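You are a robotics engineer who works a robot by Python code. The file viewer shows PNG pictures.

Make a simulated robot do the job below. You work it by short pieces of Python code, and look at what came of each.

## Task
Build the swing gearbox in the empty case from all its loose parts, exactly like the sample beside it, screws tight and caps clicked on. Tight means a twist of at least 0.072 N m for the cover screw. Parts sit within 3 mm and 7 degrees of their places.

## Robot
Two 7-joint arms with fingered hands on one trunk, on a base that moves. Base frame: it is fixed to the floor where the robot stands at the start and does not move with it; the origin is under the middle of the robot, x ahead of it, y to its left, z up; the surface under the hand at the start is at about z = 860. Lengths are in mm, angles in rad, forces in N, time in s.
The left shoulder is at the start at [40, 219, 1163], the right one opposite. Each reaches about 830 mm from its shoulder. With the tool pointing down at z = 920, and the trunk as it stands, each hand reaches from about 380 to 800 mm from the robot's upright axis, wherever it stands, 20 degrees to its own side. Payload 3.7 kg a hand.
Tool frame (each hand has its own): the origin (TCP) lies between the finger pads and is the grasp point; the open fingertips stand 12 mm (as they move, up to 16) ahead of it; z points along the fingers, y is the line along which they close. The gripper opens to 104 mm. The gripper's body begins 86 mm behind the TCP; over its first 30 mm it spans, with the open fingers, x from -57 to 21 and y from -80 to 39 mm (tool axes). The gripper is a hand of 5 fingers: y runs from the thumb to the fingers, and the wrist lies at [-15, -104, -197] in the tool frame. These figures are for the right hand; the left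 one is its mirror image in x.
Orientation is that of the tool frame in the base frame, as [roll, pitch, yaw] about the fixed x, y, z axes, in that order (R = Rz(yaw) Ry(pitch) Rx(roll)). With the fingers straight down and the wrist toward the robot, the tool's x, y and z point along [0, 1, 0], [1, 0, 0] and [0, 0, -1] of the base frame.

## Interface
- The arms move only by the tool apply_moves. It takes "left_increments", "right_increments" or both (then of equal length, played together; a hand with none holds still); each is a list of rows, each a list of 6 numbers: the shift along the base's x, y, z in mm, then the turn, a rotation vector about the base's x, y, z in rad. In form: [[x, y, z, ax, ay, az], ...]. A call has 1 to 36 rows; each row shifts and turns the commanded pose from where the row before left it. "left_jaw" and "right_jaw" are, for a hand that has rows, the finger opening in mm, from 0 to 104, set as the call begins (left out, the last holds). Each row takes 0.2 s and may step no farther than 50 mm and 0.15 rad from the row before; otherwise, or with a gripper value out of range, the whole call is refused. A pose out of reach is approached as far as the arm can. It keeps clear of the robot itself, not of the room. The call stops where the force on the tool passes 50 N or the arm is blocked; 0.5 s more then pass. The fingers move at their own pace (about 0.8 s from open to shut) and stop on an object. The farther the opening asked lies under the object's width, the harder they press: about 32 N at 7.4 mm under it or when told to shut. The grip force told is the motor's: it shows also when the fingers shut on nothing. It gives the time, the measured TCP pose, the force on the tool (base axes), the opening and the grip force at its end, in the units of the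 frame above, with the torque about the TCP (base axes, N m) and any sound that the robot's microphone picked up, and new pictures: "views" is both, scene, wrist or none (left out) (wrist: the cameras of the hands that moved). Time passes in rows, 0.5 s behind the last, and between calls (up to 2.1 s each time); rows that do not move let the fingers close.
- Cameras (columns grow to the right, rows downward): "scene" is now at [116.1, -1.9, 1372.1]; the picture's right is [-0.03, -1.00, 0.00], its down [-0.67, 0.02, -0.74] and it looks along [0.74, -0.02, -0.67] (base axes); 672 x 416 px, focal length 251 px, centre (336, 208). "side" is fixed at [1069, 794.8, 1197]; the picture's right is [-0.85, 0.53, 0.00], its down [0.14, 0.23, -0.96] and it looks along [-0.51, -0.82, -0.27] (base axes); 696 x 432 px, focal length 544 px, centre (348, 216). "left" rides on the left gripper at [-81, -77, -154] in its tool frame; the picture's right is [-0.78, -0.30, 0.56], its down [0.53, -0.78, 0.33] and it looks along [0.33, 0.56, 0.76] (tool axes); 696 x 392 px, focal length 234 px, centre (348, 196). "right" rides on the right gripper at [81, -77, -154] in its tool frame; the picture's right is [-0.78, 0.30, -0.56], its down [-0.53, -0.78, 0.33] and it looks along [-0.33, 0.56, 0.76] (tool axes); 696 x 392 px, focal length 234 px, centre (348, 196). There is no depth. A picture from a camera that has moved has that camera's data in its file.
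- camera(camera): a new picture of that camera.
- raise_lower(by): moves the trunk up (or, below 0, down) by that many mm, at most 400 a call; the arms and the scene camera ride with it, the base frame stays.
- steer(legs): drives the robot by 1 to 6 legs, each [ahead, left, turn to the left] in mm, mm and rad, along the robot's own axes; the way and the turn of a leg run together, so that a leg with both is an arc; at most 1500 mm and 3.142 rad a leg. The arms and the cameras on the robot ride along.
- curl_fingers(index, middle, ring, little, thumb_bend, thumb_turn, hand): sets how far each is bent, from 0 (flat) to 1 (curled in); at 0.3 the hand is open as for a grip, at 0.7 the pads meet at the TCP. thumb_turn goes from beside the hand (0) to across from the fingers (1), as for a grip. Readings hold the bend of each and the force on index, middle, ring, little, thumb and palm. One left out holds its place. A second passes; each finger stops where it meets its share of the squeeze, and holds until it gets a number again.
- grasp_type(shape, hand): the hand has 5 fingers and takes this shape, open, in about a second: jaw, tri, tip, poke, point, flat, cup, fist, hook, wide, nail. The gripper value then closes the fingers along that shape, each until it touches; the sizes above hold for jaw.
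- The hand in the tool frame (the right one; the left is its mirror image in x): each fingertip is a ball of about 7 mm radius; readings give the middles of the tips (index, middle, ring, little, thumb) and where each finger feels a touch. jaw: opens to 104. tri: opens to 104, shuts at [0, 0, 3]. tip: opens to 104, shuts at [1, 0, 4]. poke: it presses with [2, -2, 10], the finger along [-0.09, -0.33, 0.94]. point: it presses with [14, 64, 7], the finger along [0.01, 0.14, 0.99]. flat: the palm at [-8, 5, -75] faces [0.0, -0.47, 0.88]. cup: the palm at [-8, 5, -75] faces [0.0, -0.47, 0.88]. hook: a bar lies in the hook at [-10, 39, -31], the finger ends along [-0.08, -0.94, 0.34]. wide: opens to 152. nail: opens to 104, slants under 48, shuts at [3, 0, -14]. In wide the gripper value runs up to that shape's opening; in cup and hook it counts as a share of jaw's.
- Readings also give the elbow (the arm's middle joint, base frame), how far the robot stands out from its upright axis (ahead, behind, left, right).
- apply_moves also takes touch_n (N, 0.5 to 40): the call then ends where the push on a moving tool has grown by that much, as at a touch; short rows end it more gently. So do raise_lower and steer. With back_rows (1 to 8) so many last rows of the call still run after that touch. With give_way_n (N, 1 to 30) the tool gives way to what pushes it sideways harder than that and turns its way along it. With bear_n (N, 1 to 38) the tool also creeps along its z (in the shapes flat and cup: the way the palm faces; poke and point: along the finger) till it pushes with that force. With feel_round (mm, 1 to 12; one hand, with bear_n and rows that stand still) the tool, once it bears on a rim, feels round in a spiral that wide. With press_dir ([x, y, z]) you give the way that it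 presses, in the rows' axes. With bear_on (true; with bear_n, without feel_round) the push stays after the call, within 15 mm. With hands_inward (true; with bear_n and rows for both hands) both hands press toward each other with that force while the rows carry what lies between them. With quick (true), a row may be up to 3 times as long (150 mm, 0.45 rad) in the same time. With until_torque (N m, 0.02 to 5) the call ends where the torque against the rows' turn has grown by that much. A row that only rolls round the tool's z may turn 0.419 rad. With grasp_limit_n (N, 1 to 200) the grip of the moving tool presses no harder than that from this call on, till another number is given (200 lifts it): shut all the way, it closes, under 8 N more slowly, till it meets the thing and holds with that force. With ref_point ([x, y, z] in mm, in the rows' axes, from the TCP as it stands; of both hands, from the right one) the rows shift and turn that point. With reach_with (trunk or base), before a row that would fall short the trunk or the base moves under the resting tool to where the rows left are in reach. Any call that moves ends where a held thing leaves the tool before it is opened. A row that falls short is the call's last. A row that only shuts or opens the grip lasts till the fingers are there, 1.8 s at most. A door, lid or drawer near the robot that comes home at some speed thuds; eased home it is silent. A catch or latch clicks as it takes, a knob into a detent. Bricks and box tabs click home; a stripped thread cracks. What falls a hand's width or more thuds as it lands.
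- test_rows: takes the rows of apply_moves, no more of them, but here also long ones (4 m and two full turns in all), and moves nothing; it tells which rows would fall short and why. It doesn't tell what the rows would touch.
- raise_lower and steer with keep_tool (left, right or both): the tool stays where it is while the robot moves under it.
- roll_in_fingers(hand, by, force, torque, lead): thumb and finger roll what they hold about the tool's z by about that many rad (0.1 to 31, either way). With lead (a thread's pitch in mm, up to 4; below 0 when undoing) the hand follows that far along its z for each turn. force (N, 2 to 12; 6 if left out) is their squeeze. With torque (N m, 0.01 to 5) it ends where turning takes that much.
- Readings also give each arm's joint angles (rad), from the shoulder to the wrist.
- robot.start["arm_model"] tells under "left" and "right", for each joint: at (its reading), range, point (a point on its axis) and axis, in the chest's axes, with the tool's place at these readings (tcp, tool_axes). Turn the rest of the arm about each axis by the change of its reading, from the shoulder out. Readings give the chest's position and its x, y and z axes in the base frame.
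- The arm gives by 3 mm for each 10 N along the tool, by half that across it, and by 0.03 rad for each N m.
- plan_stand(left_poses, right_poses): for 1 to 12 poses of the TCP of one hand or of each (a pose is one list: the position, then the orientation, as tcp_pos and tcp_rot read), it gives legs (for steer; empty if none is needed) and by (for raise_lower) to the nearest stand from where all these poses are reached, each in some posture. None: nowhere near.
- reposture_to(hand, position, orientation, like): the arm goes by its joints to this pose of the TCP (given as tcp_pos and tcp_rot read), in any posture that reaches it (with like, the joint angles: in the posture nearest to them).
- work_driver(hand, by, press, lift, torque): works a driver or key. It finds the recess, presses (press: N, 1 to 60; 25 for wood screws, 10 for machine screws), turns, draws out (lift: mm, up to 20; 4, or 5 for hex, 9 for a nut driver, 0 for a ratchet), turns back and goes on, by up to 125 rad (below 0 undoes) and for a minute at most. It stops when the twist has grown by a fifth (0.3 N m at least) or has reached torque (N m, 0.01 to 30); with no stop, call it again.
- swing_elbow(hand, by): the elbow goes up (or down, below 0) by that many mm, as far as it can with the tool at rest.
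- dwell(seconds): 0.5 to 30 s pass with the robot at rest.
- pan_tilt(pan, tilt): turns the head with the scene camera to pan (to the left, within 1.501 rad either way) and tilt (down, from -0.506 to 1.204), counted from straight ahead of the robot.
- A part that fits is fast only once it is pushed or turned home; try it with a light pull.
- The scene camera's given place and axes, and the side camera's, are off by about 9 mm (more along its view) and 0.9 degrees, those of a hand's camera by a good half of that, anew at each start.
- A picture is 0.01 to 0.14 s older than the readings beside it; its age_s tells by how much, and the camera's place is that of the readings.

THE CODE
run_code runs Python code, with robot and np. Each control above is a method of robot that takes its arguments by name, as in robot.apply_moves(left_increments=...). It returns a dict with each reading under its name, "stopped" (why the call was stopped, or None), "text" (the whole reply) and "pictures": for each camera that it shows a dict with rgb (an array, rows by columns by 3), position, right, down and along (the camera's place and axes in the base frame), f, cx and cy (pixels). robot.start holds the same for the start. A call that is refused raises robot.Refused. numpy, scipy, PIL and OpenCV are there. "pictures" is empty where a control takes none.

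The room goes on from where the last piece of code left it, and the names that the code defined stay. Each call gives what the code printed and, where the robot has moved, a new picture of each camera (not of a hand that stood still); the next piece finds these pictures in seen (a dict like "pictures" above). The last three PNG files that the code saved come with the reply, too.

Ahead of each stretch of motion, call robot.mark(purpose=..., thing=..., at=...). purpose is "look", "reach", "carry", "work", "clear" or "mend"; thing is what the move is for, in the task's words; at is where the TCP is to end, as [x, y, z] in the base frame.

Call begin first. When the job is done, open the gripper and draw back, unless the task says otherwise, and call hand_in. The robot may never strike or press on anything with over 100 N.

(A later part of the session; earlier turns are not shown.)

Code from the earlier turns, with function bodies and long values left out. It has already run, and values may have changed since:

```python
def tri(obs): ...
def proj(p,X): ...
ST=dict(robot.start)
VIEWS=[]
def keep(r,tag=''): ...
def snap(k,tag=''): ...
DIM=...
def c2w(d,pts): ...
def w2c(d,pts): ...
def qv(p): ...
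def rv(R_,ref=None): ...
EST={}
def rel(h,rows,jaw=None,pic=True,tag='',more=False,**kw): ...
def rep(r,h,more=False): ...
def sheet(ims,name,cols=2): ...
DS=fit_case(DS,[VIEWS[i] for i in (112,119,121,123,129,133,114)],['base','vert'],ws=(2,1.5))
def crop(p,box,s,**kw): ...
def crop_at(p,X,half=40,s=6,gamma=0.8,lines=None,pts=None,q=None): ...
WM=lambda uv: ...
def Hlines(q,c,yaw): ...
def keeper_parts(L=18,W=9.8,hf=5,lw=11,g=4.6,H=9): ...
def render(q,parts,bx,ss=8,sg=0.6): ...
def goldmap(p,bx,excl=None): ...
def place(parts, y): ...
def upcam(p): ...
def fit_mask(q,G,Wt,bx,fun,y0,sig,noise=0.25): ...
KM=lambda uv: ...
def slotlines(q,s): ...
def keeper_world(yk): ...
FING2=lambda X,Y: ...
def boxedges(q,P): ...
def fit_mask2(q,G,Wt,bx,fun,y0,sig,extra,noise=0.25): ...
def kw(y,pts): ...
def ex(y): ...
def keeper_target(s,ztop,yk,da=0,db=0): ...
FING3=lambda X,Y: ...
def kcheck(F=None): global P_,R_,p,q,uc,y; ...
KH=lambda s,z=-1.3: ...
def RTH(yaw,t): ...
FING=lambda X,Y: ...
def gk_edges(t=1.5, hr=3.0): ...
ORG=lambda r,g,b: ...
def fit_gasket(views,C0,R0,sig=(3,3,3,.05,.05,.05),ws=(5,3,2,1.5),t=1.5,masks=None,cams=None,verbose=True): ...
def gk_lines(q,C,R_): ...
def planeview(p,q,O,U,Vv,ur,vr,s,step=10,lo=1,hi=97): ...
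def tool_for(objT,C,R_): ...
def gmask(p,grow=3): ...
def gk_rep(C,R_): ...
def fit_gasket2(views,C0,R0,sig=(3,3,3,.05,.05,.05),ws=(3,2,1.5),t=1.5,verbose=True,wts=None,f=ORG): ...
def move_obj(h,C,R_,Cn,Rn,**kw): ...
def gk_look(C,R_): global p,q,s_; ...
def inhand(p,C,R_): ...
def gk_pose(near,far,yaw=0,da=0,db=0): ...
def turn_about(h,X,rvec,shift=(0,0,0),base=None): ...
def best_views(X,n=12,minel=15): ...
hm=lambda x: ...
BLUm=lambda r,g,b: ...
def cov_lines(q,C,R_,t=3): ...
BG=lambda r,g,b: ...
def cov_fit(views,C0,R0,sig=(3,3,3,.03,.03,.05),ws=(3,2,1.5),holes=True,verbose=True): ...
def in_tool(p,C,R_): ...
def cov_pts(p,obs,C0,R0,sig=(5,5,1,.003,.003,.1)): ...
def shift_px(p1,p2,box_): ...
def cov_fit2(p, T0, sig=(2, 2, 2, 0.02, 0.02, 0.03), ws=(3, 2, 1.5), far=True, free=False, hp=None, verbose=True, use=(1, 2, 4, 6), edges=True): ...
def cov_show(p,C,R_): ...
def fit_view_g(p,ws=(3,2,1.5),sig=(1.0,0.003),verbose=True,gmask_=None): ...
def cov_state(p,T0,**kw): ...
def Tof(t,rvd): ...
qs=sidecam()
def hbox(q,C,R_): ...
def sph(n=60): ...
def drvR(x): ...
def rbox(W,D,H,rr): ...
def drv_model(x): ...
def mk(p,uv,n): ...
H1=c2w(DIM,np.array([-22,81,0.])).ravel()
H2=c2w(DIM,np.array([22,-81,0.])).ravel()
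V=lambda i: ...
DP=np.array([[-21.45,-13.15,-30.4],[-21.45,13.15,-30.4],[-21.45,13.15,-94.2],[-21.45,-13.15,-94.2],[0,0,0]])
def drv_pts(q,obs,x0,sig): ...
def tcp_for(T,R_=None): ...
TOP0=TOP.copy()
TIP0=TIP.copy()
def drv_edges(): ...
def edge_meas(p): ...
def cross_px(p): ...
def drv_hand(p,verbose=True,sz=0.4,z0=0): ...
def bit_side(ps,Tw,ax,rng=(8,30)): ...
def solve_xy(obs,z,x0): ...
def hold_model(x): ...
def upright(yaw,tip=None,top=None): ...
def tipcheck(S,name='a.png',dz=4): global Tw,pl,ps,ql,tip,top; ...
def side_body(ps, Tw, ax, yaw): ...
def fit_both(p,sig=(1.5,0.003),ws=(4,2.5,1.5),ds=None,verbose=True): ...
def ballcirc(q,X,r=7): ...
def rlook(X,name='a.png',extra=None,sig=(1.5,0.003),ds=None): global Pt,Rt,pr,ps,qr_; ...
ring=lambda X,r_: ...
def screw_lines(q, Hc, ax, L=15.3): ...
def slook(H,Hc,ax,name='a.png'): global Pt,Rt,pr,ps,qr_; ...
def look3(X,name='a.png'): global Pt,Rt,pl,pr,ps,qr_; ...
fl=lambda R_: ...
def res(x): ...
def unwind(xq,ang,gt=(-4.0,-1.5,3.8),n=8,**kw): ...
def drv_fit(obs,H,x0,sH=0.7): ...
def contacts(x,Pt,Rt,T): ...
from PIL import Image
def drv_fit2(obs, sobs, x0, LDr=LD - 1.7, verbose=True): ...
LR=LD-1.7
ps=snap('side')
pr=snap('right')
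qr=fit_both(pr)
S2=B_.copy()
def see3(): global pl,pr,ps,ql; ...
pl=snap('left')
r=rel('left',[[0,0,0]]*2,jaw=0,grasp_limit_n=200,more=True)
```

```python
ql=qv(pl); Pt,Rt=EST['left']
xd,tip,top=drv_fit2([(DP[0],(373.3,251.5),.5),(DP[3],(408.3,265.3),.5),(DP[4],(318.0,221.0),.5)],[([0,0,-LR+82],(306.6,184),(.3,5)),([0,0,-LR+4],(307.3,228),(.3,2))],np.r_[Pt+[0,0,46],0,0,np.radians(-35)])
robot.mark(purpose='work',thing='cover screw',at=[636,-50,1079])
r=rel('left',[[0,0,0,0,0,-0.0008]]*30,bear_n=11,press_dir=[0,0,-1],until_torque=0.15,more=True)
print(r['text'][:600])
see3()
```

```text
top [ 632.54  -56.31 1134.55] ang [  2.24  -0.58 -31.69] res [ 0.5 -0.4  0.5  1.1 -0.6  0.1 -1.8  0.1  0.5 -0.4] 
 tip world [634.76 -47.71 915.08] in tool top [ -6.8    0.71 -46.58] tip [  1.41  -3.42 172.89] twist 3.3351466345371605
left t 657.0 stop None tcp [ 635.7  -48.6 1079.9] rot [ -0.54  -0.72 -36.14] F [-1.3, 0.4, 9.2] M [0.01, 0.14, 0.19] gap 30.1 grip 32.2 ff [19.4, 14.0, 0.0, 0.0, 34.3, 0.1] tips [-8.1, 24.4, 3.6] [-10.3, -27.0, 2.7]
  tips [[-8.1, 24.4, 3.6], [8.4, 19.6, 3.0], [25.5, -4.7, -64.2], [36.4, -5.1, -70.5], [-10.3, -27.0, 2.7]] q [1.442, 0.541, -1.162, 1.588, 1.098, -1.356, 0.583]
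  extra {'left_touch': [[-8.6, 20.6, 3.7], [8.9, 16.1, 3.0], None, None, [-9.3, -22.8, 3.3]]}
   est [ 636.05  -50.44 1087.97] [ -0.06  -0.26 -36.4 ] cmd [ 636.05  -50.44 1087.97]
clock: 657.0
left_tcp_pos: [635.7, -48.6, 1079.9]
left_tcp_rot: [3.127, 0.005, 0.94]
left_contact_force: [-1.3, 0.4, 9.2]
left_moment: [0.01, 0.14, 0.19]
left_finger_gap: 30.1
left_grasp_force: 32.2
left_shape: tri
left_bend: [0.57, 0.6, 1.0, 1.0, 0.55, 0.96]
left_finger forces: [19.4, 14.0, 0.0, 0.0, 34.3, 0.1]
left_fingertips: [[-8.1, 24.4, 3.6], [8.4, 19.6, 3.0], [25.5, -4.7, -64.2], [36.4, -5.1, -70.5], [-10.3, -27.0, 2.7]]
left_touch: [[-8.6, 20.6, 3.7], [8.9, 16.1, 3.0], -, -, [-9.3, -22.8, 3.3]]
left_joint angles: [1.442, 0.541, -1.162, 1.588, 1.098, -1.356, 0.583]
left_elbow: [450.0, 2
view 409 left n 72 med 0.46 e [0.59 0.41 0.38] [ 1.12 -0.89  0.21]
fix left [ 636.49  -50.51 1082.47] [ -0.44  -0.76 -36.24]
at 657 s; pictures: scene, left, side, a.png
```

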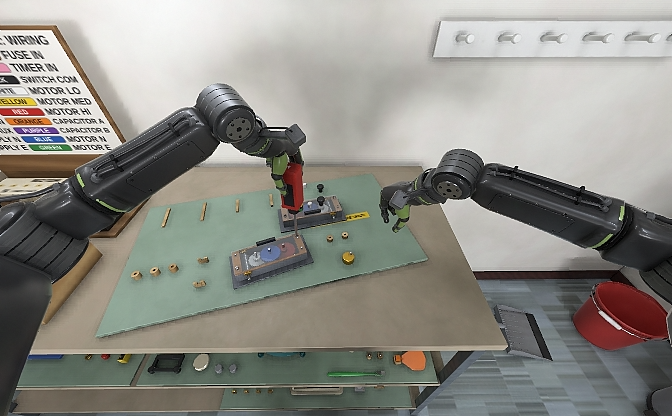

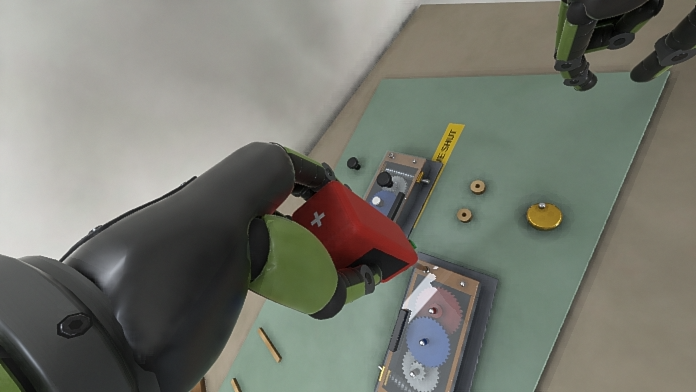

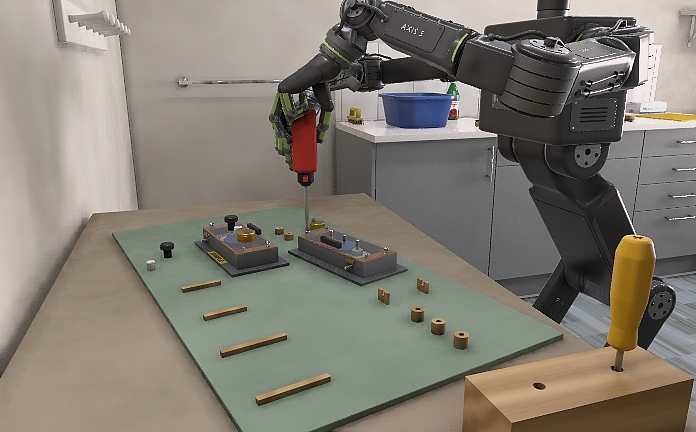

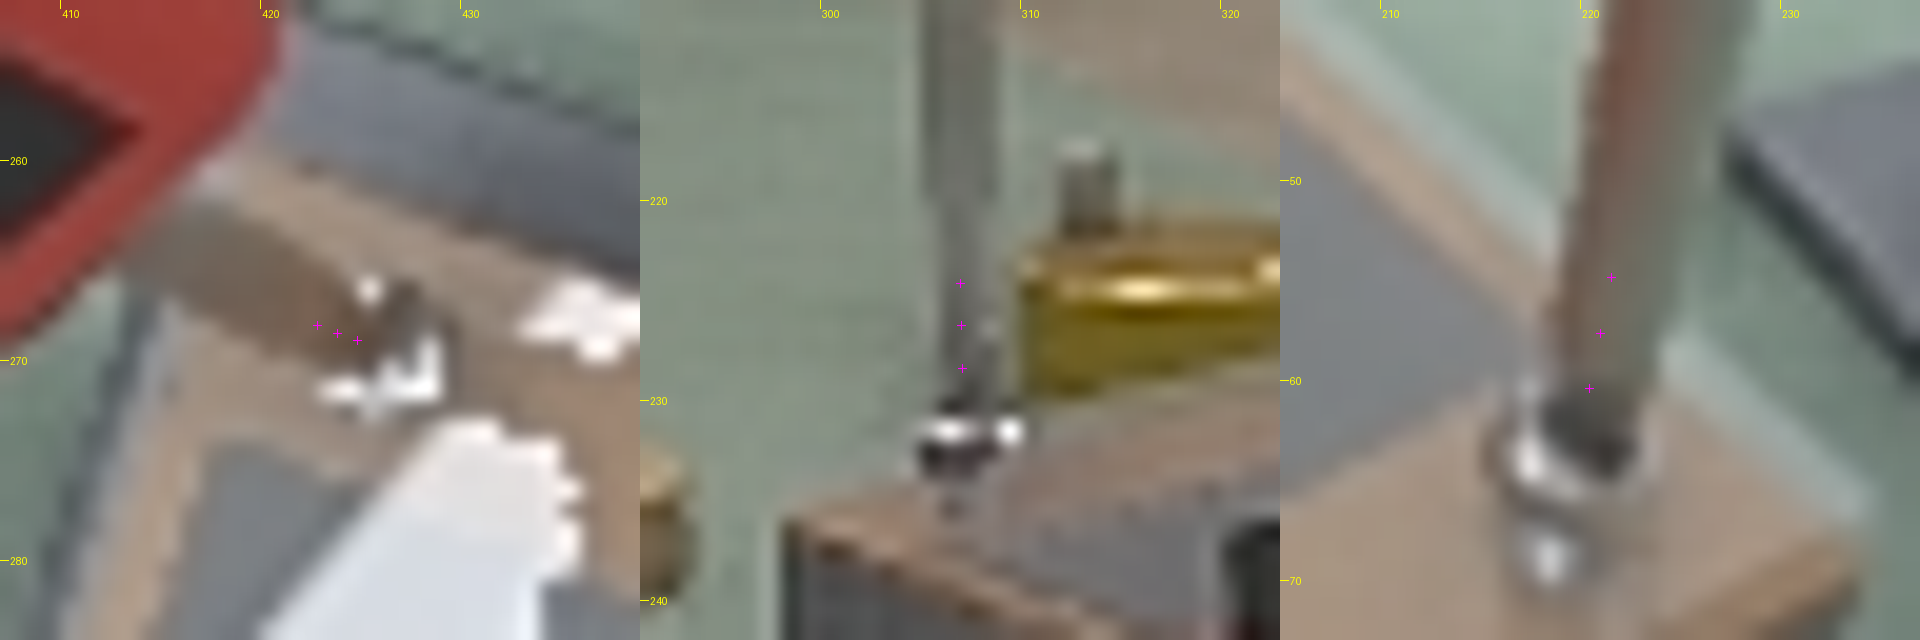

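```python
print(r['text'][600:])
r=robot.dwell(seconds=0.5); keep(r); rep(r,'left',True)
pl=snap('left'); see3()
sheet([crop(pl,(280,160,440,300),6,gamma=0.8),crop(VIEWS[409],(280,160,440,300),6,gamma=0.8)],'b.png',2)
```

```text
84.3, 1181.2]
right_tcp_pos: [539.7, -269.8, 990.4]
right_tcp_rot: [-3.141, 0.0, 1.828]
right_contact_force: [0.0, 1.1, 0.3]
right_moment: [-0.01, -0.01, 0.01]
right_finger_gap: 16.6
right_grasp_force: 0.0
right_shape: tip
right_bend: [0.62, 0.93, 0.95, 0.96, 0.63, 1.0]
right_finger forces: [0.0, 0.0, 0.0, 0.0, 0.0, 0.0]
right_fingertips: [[0.3, 16.5, 3.3], [-9.6, -3.1, -46.8], [-24.8, -6.4, -55.6], [-36.8, -8.3, -61.6], [-0.3, -16.9, 2.6]]
right_joint angles: [1.408, 0.836, -1.422, 1.808, 1.148, -1.052, 0.55]
right_elbow: [211.4, -490.8, 1176.2]
left joints allow a turn about the tool's z of: [1.571, -2.269]
trunk travel left (down, up): [-447.0, 25.0]
robot x, y, heading: [50.6, -0.7, -0.234]
stands out: [640.0, 309.0, 442.0, 511.0]
chest position: [55.1, -0.6, 1209.1]
chest axes: [[0.9733, -0.2295, -0.002], [0.2295, 0.9733, 0.0006], [0.0018, -0.001, 1.0]]
head pan, tilt: [-0.031, 0.733]
left t 658.6 stop None tcp [ 635.4  -49.7 1081.5] rot [ -0.73  -0.72 -36.42] F [0.0, 0.0, 8.4] M [-0.07, 0.12, 0.01] gap 30.3 grip 31.3 ff [13.9, 18.2, 4.4, 0.1, 32.1, 0.0] tips [-9.3, 22.2, 4.2] [5.9, -28.0, 2.3]
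  tips [[-9.3, 22.2, 4.2], [7.6, 23.7, 4.4], [24.8, -4.4, -65.9], [36.4, -5.1, -70.5], [5.9, -28.0, 2.3]] q [1.44, 0.541, -1.159, 1.588, 1.1, -1.353, 0.581]
  extra {'left_mean force': [-0.41, -0.44, 8.7], 'left_touch': [[-8.7, 18.0, 2.2], [7.1, 19.6, 4.0], [21.1, -8.3, -47.1], None, [4.7, -21.8, 1.6]], 'right_mean force': [0.21, -0.41, -0.18], 'heard': 'click'}
view 412 left n 69 med 0.44 e [-0.64 -0.1   1.56] [ 0.81 -0.04 -0.69]
fix left [ 636.81  -51.67 1082.26] [ -0.69  -0.65 -36.5 ]
at 659 s; pictures: scene, side, a.png, b.png
```

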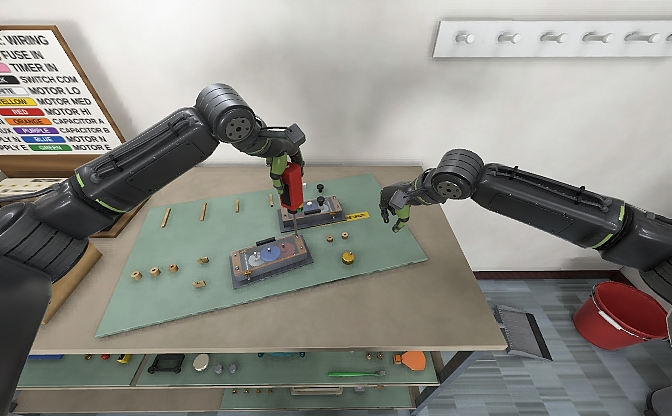

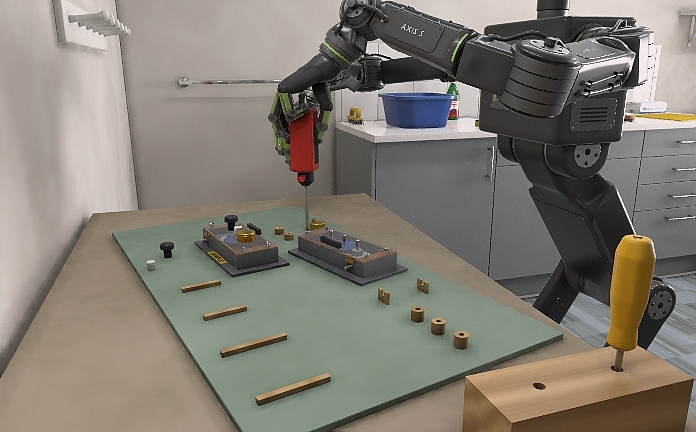

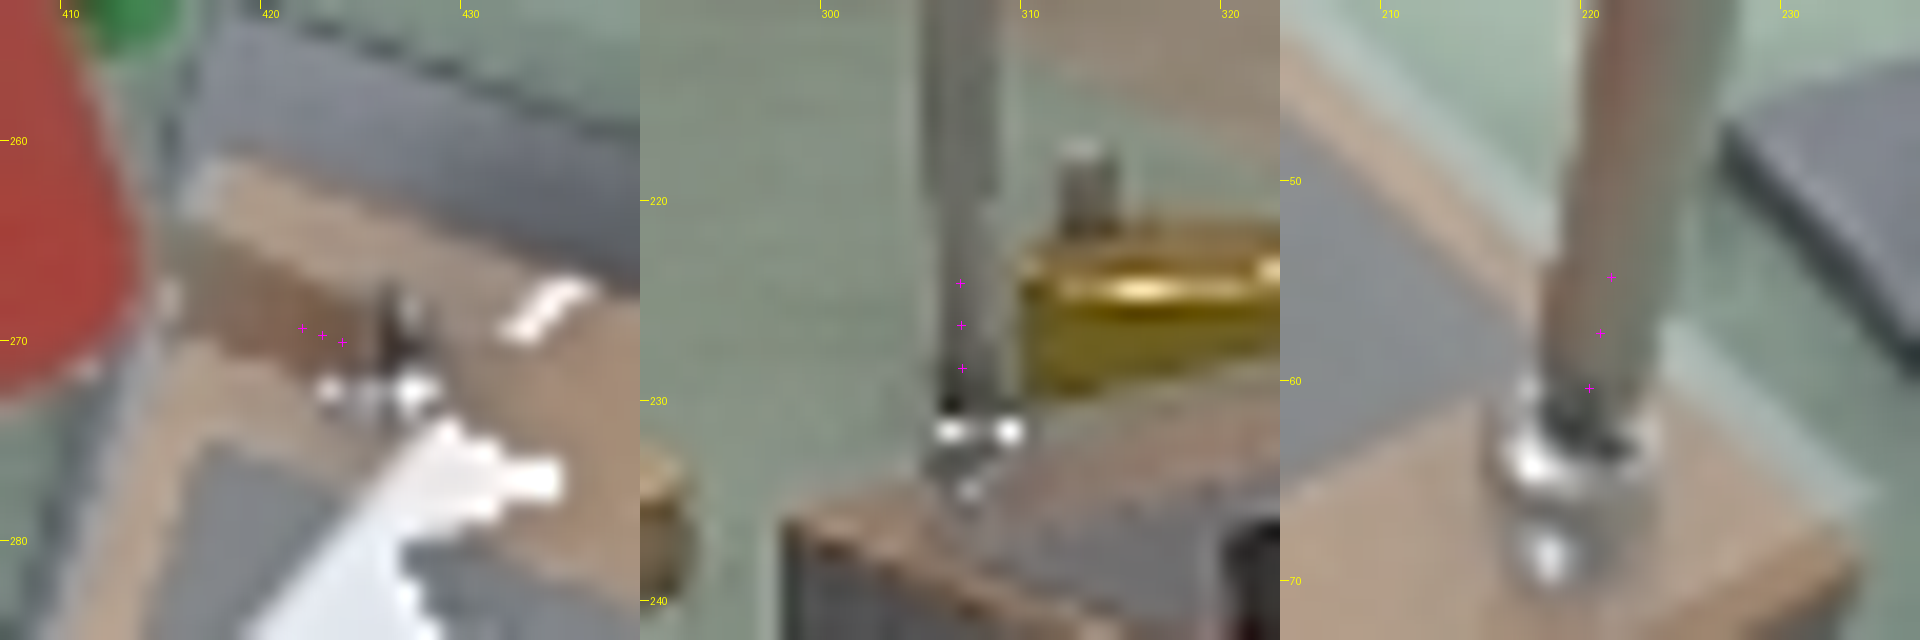

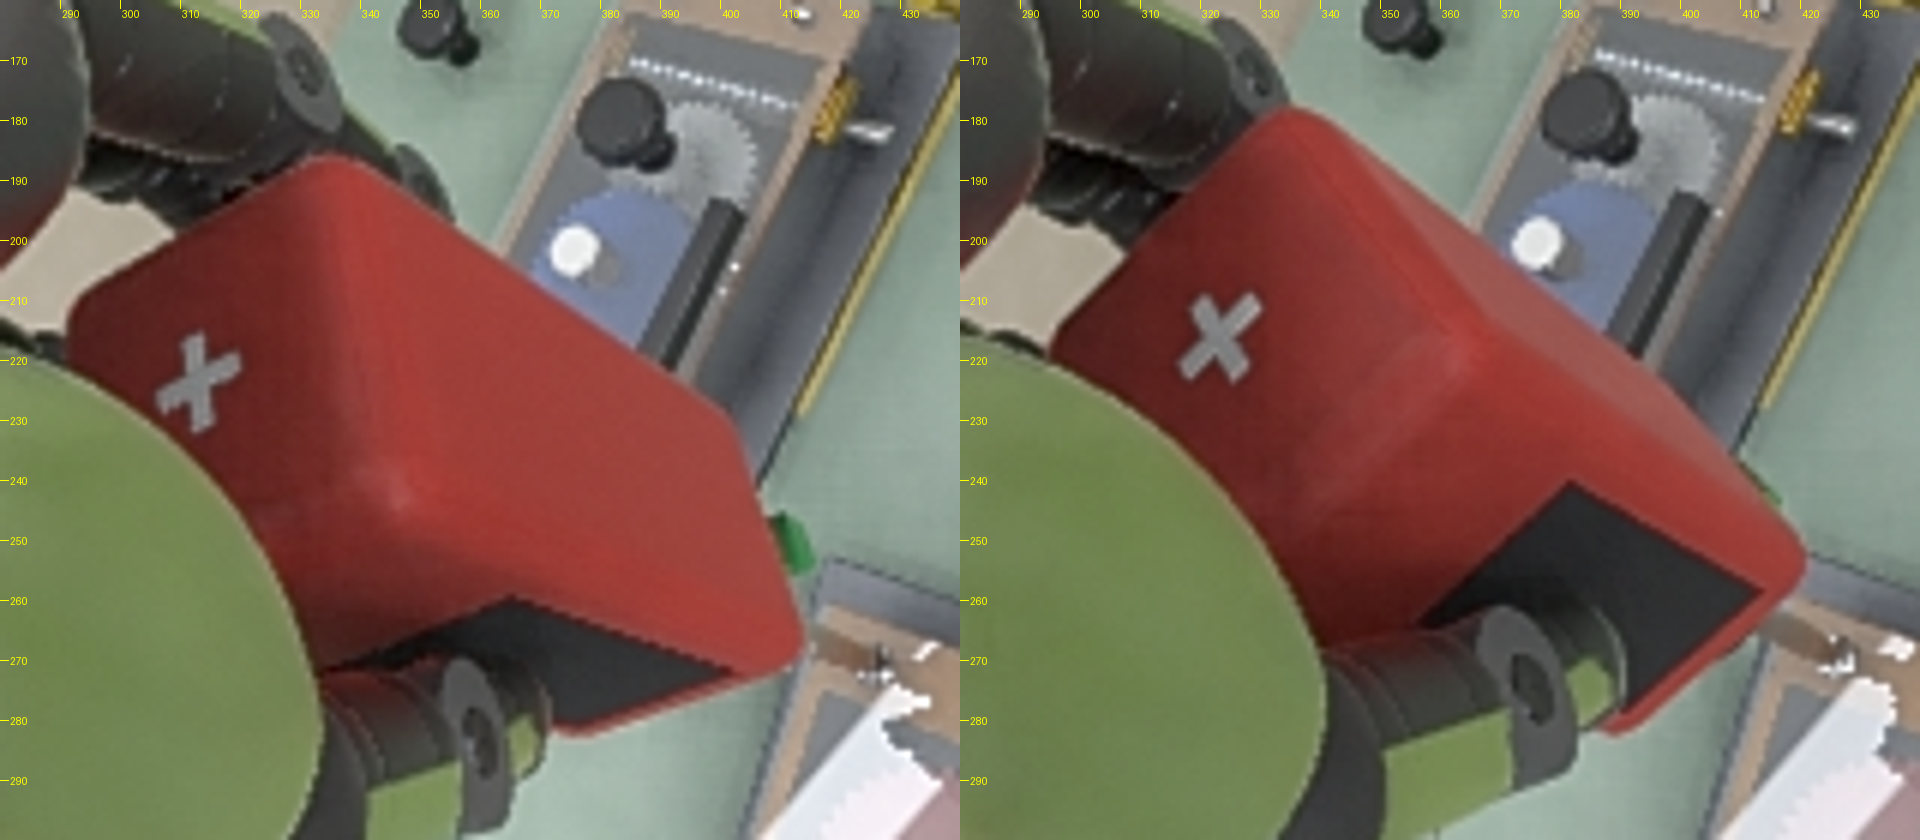

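```python
robot.mark(purpose='carry',thing='driver',at=[636,-50,1118])
r=rel('left',[[0,0,4],[0,0,7],[0,0,11],[0,0,11],[0,0,6],[0,0,0]],more=True)
see3()
ims=[]
for X in (S2,np.r_[H1[:2],910.4]):
    X=np.r_[X[:2],910.4]; L=[ring(np.r_[X[:2],906.7],4.75)]
    ims+=[crop_at(ps,X,14,22,q=qs,pts=proj(qs,np.array([X,X-[0,0,3.7]])))]
ims+=[crop_at(pr,np.r_[S2[:2],910.4],14,22,q=qr,pts=proj(qr,np.array([np.r_[S2[:2],910.4],np.r_[S2[:2],906.7]])))]
sheet(ims,'a.png',3)
Tw=EST['left'][0]+EST['left'][1]@np.array([1.4,-3.4,173])
sheet([crop(pl,(280,160,440,300),6,gamma=0.8),crop_at(pr,Tw,20,16,q=qr),crop_at(ps,Tw,20,16,q=qs)],'b.png',2)
```

```text
left t 660.6 stop None tcp [ 637.5  -48.2 1111.5] rot [ -0.36  -0.53 -36.54] F [-0.6, 0.5, -3.5] M [-0.04, 0.01, 0.04] gap 30.2 grip 32.0 ff [16.4, 13.2, 0.0, 0.1, 29.7, 0.0] tips [-6.2, 24.4, 3.5] [-5.2, -27.4, 3.3]
  tips [[-6.2, 24.4, 3.5], [10.0, 20.7, 2.9], [24.8, -4.4, -65.9], [36.4, -5.1, -70.5], [-5.2, -27.4, 3.3]] q [1.497, 0.524, -1.133, 1.564, 1.141, -1.414, 0.56]
  extra {'left_touch': [[-7.0, 19.3, 4.2], [8.9, 17.1, 2.7], None, None, [-5.3, -22.9, 3.3]]}
   est [ 636.96  -48.53 1112.13] [ -0.35  -0.49 -36.5 ] cmd [ 636.81  -51.67 1121.26]
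view 415 left n 70 med 0.64 e [ 1.07 -0.43  3.39] [ 1.05 -3.1  -1.94]
fix left [ 637.97  -49.34 1116.5 ] [ -0.23  -0.61 -36.57]
at 661 s; pictures: scene, left, side, a.png, b.png
```

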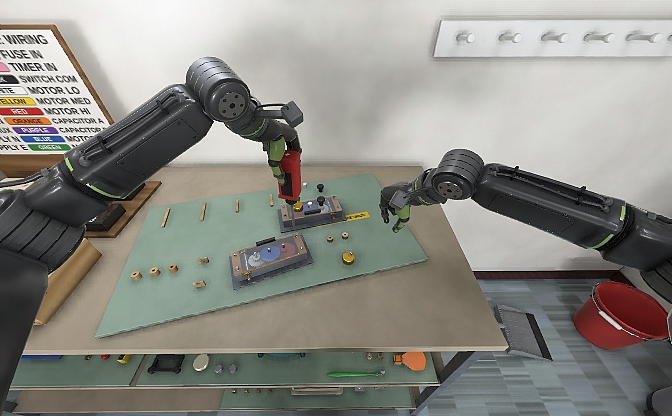

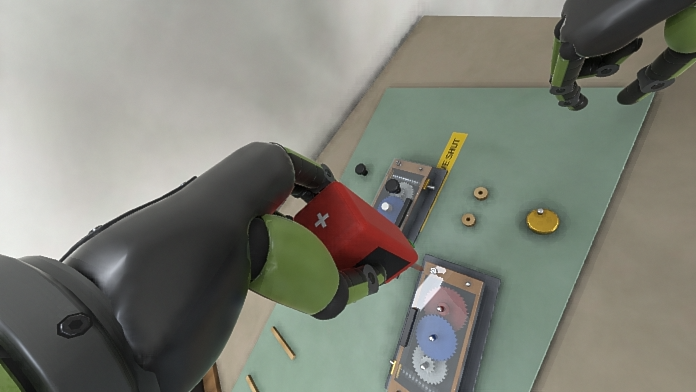

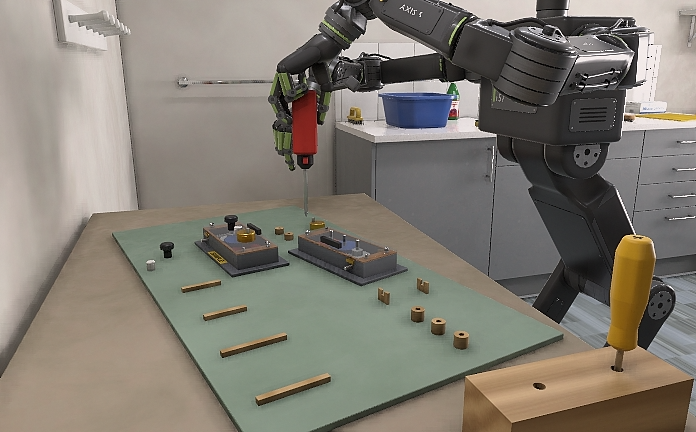

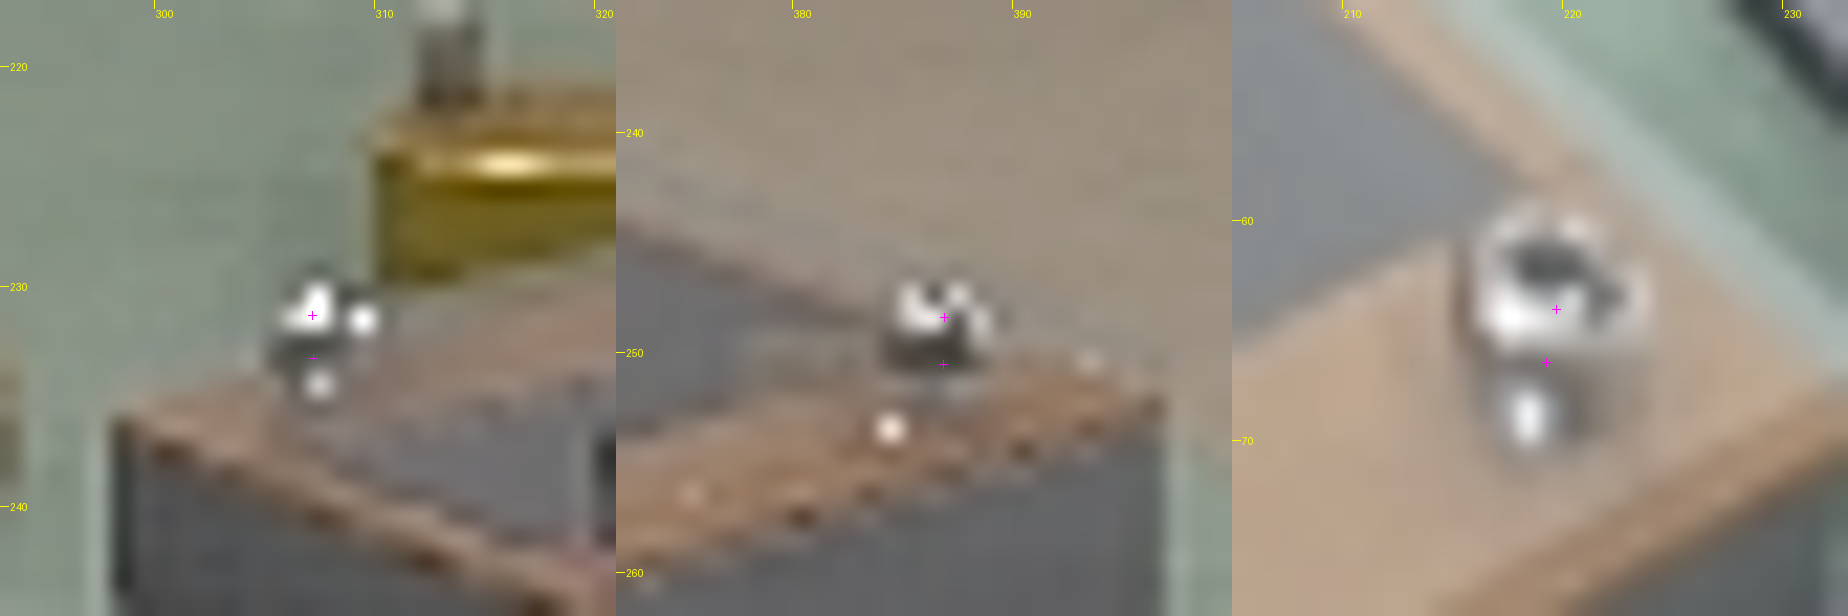

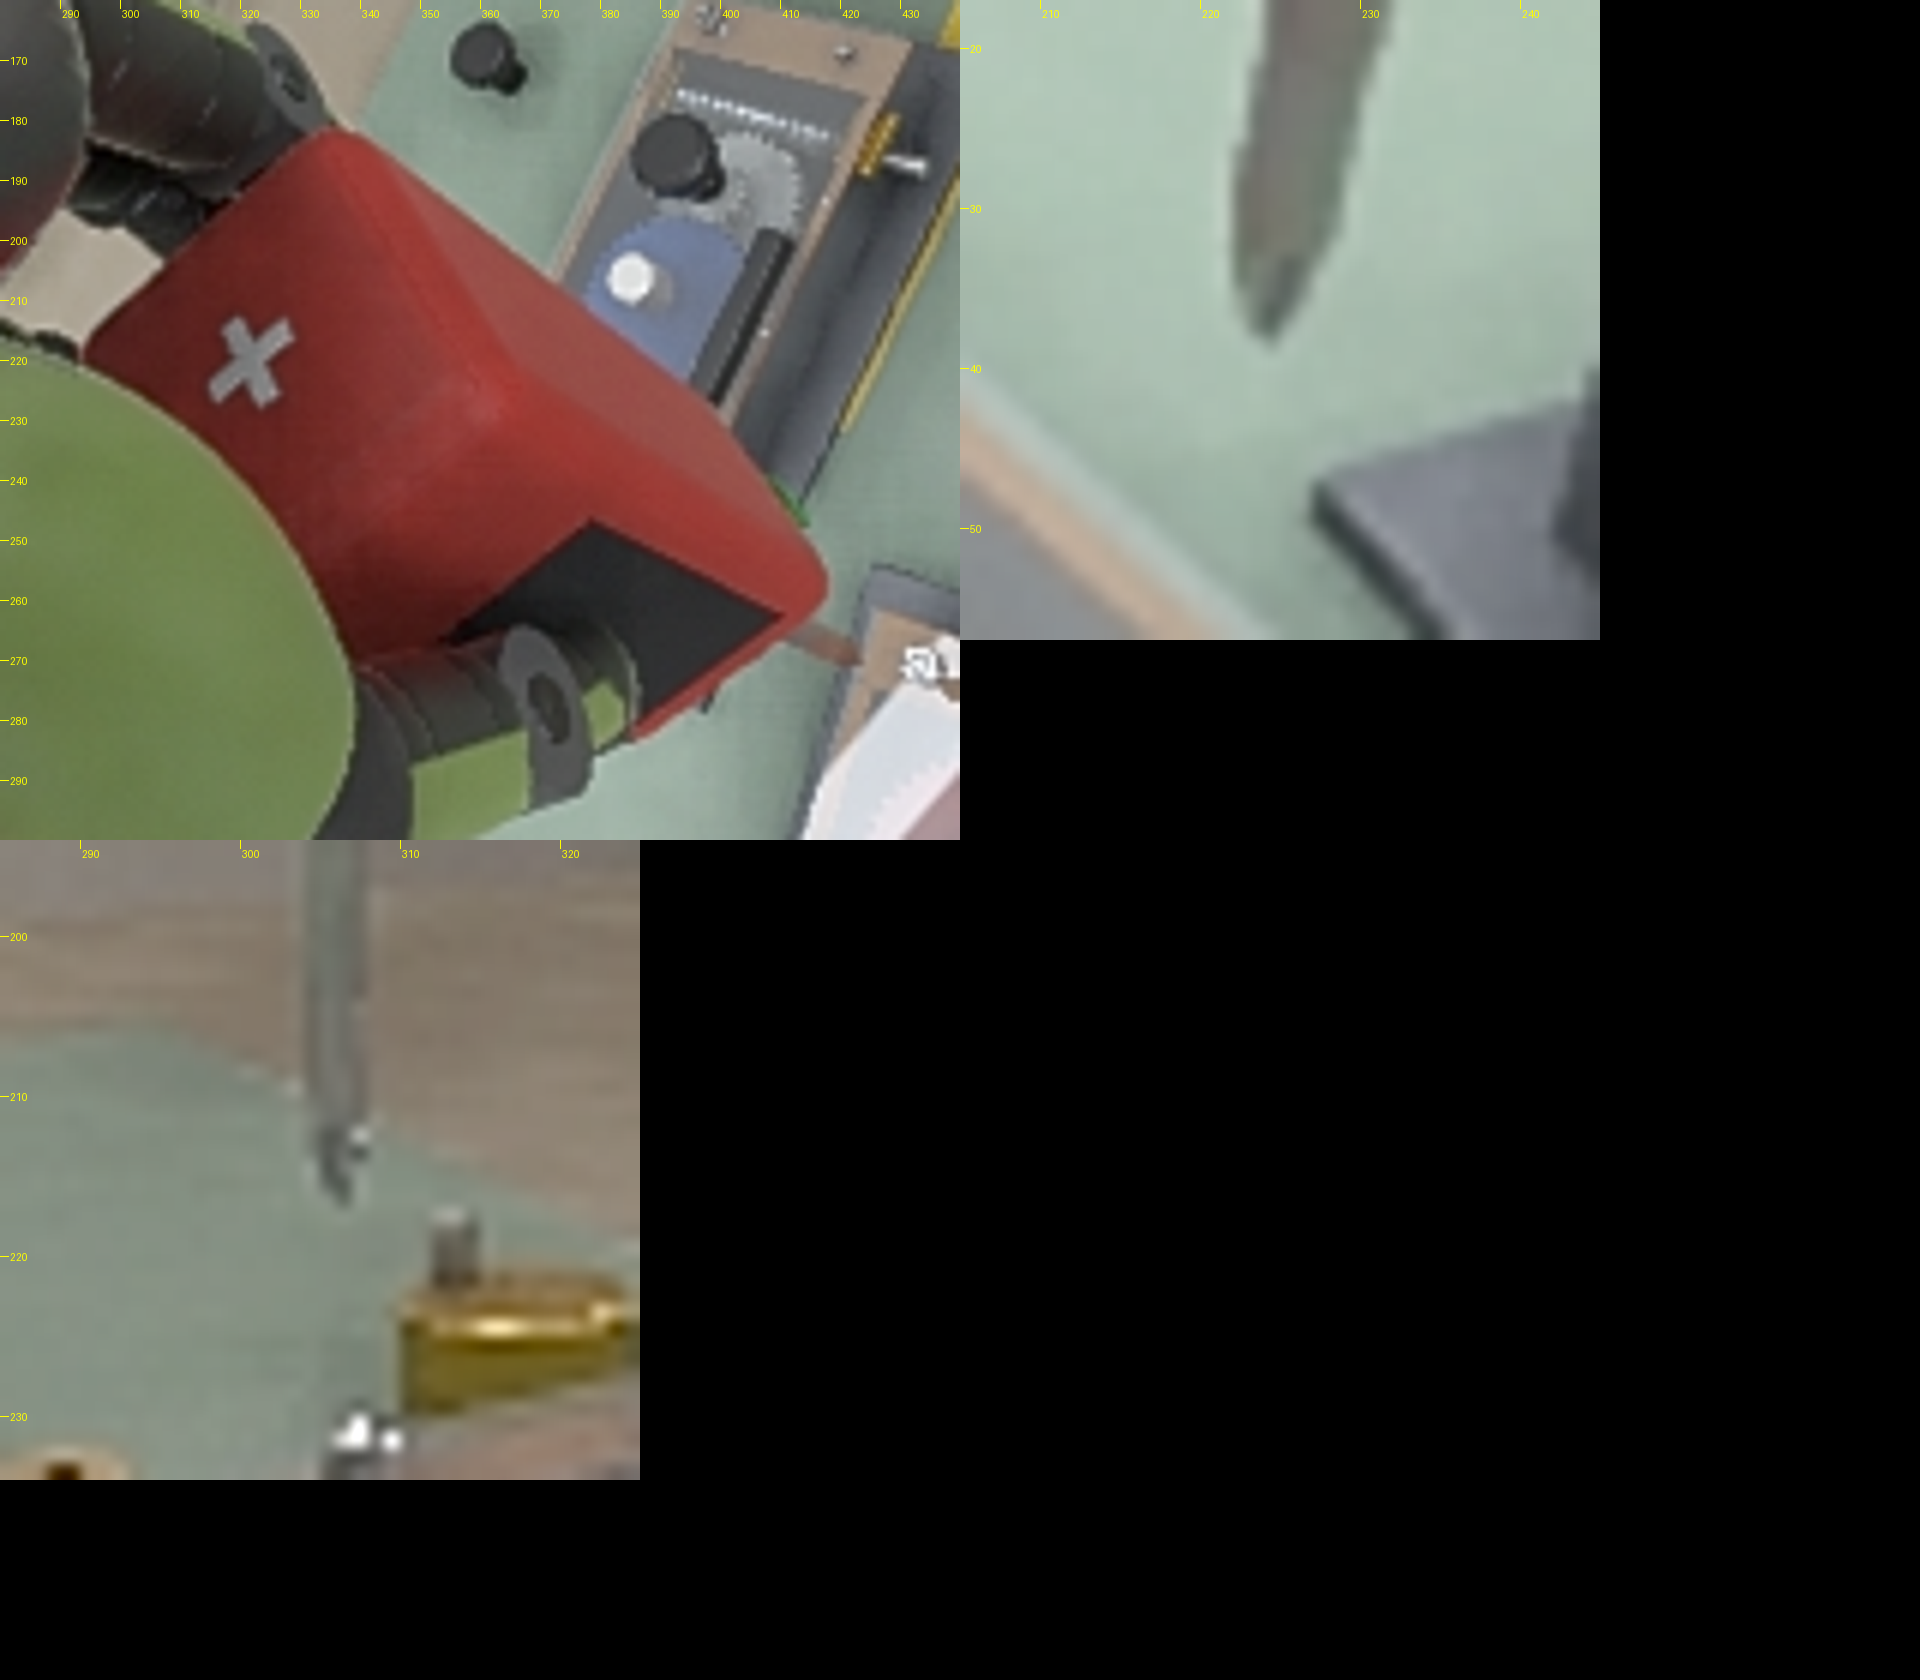

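```python
print(DIM,DS)
hs=[c2w(DS,np.array([w2c(DIM,np.r_[H[:2],906.7])]))[0] if False else None for H in (H1,H2)]
def tos(X):
    a=np.array(X[:2])-[DIM['cx'],DIM['cy']]; R2=lambda t:np.array([[np.cos(t),-np.sin(t)],[np.sin(t),np.cos(t)]])
    return np.r_[R2(DS['th']-DIM['th'])@a+[DS['cx'],DS['cy']],X[2]]
pr=snap('right'); ps=snap('side'); qr=fit_both(pr)
ims=[]
for p,q in ((pr,qr),(ps,qs),(pl,ql)):
    for X in (np.r_[H1[:2],906.7],np.r_[S2[:2],906.7],tos(np.r_[H1[:2],906.7]),tos(np.r_[S2[:2],906.7])):
        u,v=proj(q,X)[0]
        if 8<u<688 and 8<v<384: ims.append(crop_at(p,X+[0,0,2],9,26,q=q,pts=proj(q,np.array([X,X+[0,0,3.7],X+[0,0,6]]))))
        else: ims.append(Image.new('RGB',(10,10)))
sheet(ims,'a.png',4)
```

```text
{'cx': np.float64(601.0536169141888), 'cy': np.float64(27.02048865344462), 'th': np.float64(0.1403901953313393), 'zt': np.float64(900.9947952337942), 'hw': np.float64(36.94909729192958), 'hl': np.float64(90.1028469621514), 'ihw': np.float64(33.065695904913056), 'ihl': np.float64(72.21108228699676), 'bw': np.float64(51.95297777734653), 'bl': np.float64(101.97257732193246), 'db': np.float64(26.62361921068815), 'dr': np.float64(21.081784033197614), 'r1': np.float64(33.021777758831675), 'r2': np.float64(-2.034331648125915), 'r3': np.float64(-39.07401637146323), 'ro': np.float64(9.350576397691272), 'ha': np.float64(22.01990824106054), 'hb': np.float64(81.06927806331159), 'hr': np.float64(2.70511869399114), 'df': 26.0} {'cx': np.float64(743.7608794962323), 'cy': np.float64(-109.67105671059511), 'th': np.float64(-3.1369125482266833), 'zt': np.float64(900.9947952337942), 'hw': np.float64(36.94909729192958), 'hl': np.float64(90.1028469621514), 'ihw': np.float64(33.065695904913056), 'ihl': np.float64(72.21108228699676), 'bw': np.float64(51.95297777734653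), 'bl': np.float64(101.97257732193246), 'db': np.float64(26.62361921068815), 'dr': np.float64(21.081784033197614), 'r1': np.float64(33.021777758831675), 'r2': np.float64(-2.034331648125915), 'r3': np.float64(-39.07401637146323), 'ro': np.float64(9.350576397691272), 'ha': np.float64(22.01990824106054), 'hb': np.float64(81.06927806331159), 'hr': np.float64(2.70511869399114), 'df': 26.0}
view 418 n [54, 67] med 0.41 e [-1.93  1.74  3.09] [-12.51  -1.81   5.01]
at 661 s; pictures: a.png
```

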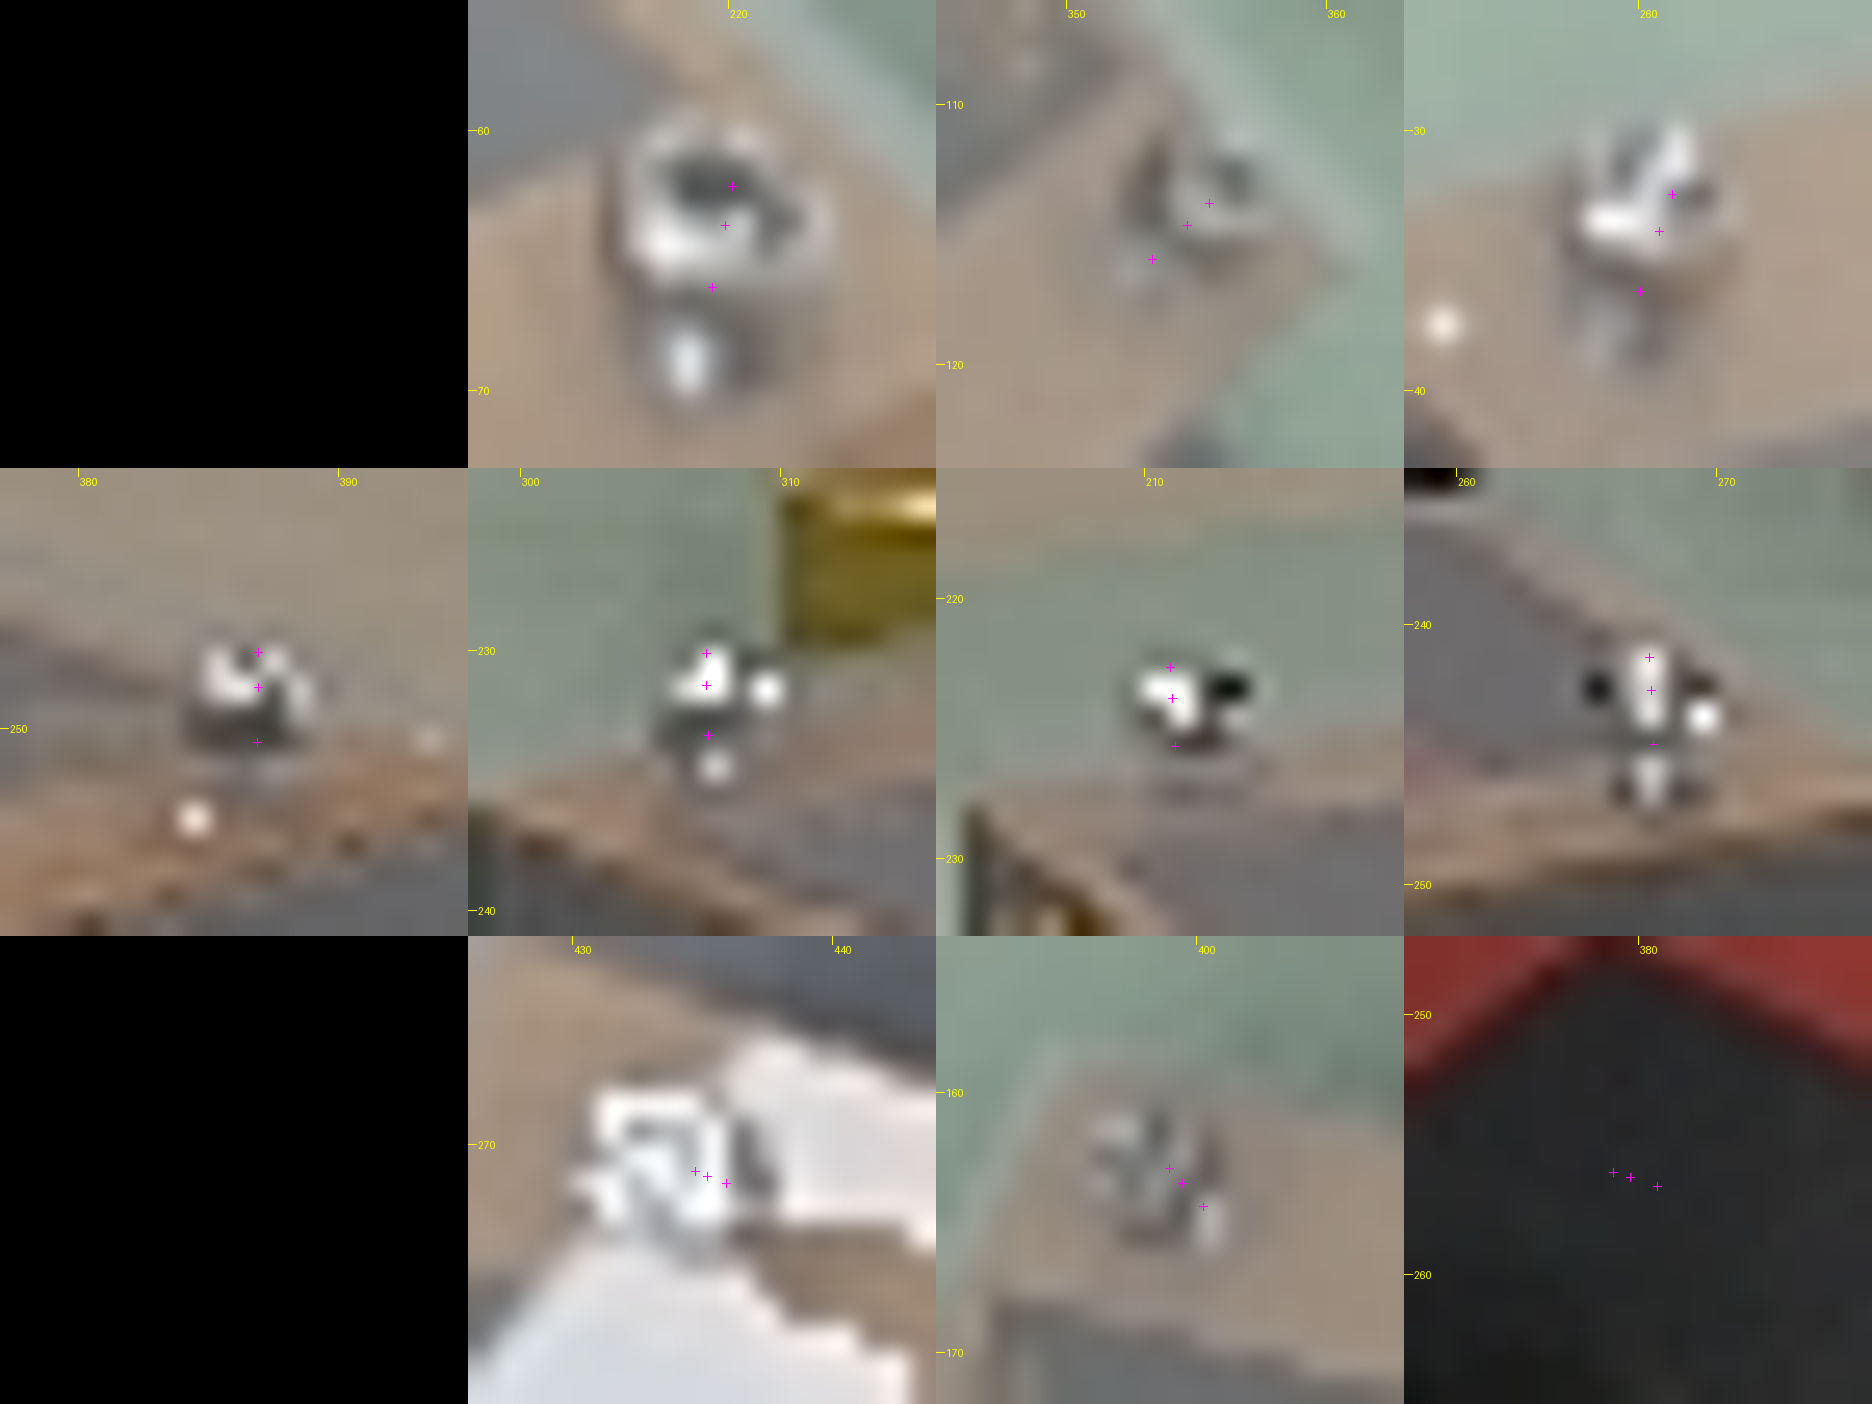

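```python
Pt,Rt=EST['left']
A=tri([(qr,224.3,38.6),(qs,306.2,217.0),(ql,423.3,270.3)]); print(A, Rt.T@(A[0]-Pt))
xd,tip,top=drv_fit2([(DP[0],(378.5,246.5),.5),(DP[3],(410.7,262.3),.5),(DP[4],(321.8,220.3),.5),([0,0,-LR],(423.3,270.3),.4)],[([0,0,-LR],(306.2,217.0),(.3,.6))],np.r_[Pt+[0,0,46],0,0,np.radians(-28)])
print(Rt.T@(xd[:3]-Pt))
v=VIEWS[288]; vs=VIEWS[289]
HB=np.array([704.5,523.3,930.3])
sheet([crop_at(v,HB,30,12,pts=proj(qv(v),HB[None])),crop_at(vs,HB,30,12,q=qs,pts=proj(qs,HB[None]))],'a.png',2)
for n in ('DHOME','DOUT'): d=globals()[n]; print(n,d['est'][0],d['pose'][0],rv(d['est'][1]))
# the driver in the hand at the first grasp
print(TIP0,TOP0)
```

```text
(array([639.16, -45.17, 939.29]), [[-0.2, -0.5], [-0.5, 0.0], [0.6, 0.3]]) [  4.14  -3.5  177.17]
top [ 634.31  -56.09 1159.85] ang [  2.89  -1.25 -25.83] res [-0.3 -0.7 -0.1  0.7  0.4  0.3  0.8  0.9 -1.5 -1.1] 
 tip world [639.09 -45.02 940.53] in tool top [ -7.63   1.57 -43.34] tip [  4.22  -3.64 175.93] twist 10.73345538845452
[ -7.63   1.57 -43.34]
DHOME [ 705.68  526.26 1040.49] [ 706.2  526.9 1038.3] [ -0.16   0.2  -13.49]
DOUT [ 708.29  528.3  1113.67] [ 706.6  529.9 1112.7] [ -0.18   0.13 -13.34]
[ -2.45  -0.83 175.58] [ -5.07  -1.8  -45.77]
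at 661 s; pictures: a.png
```

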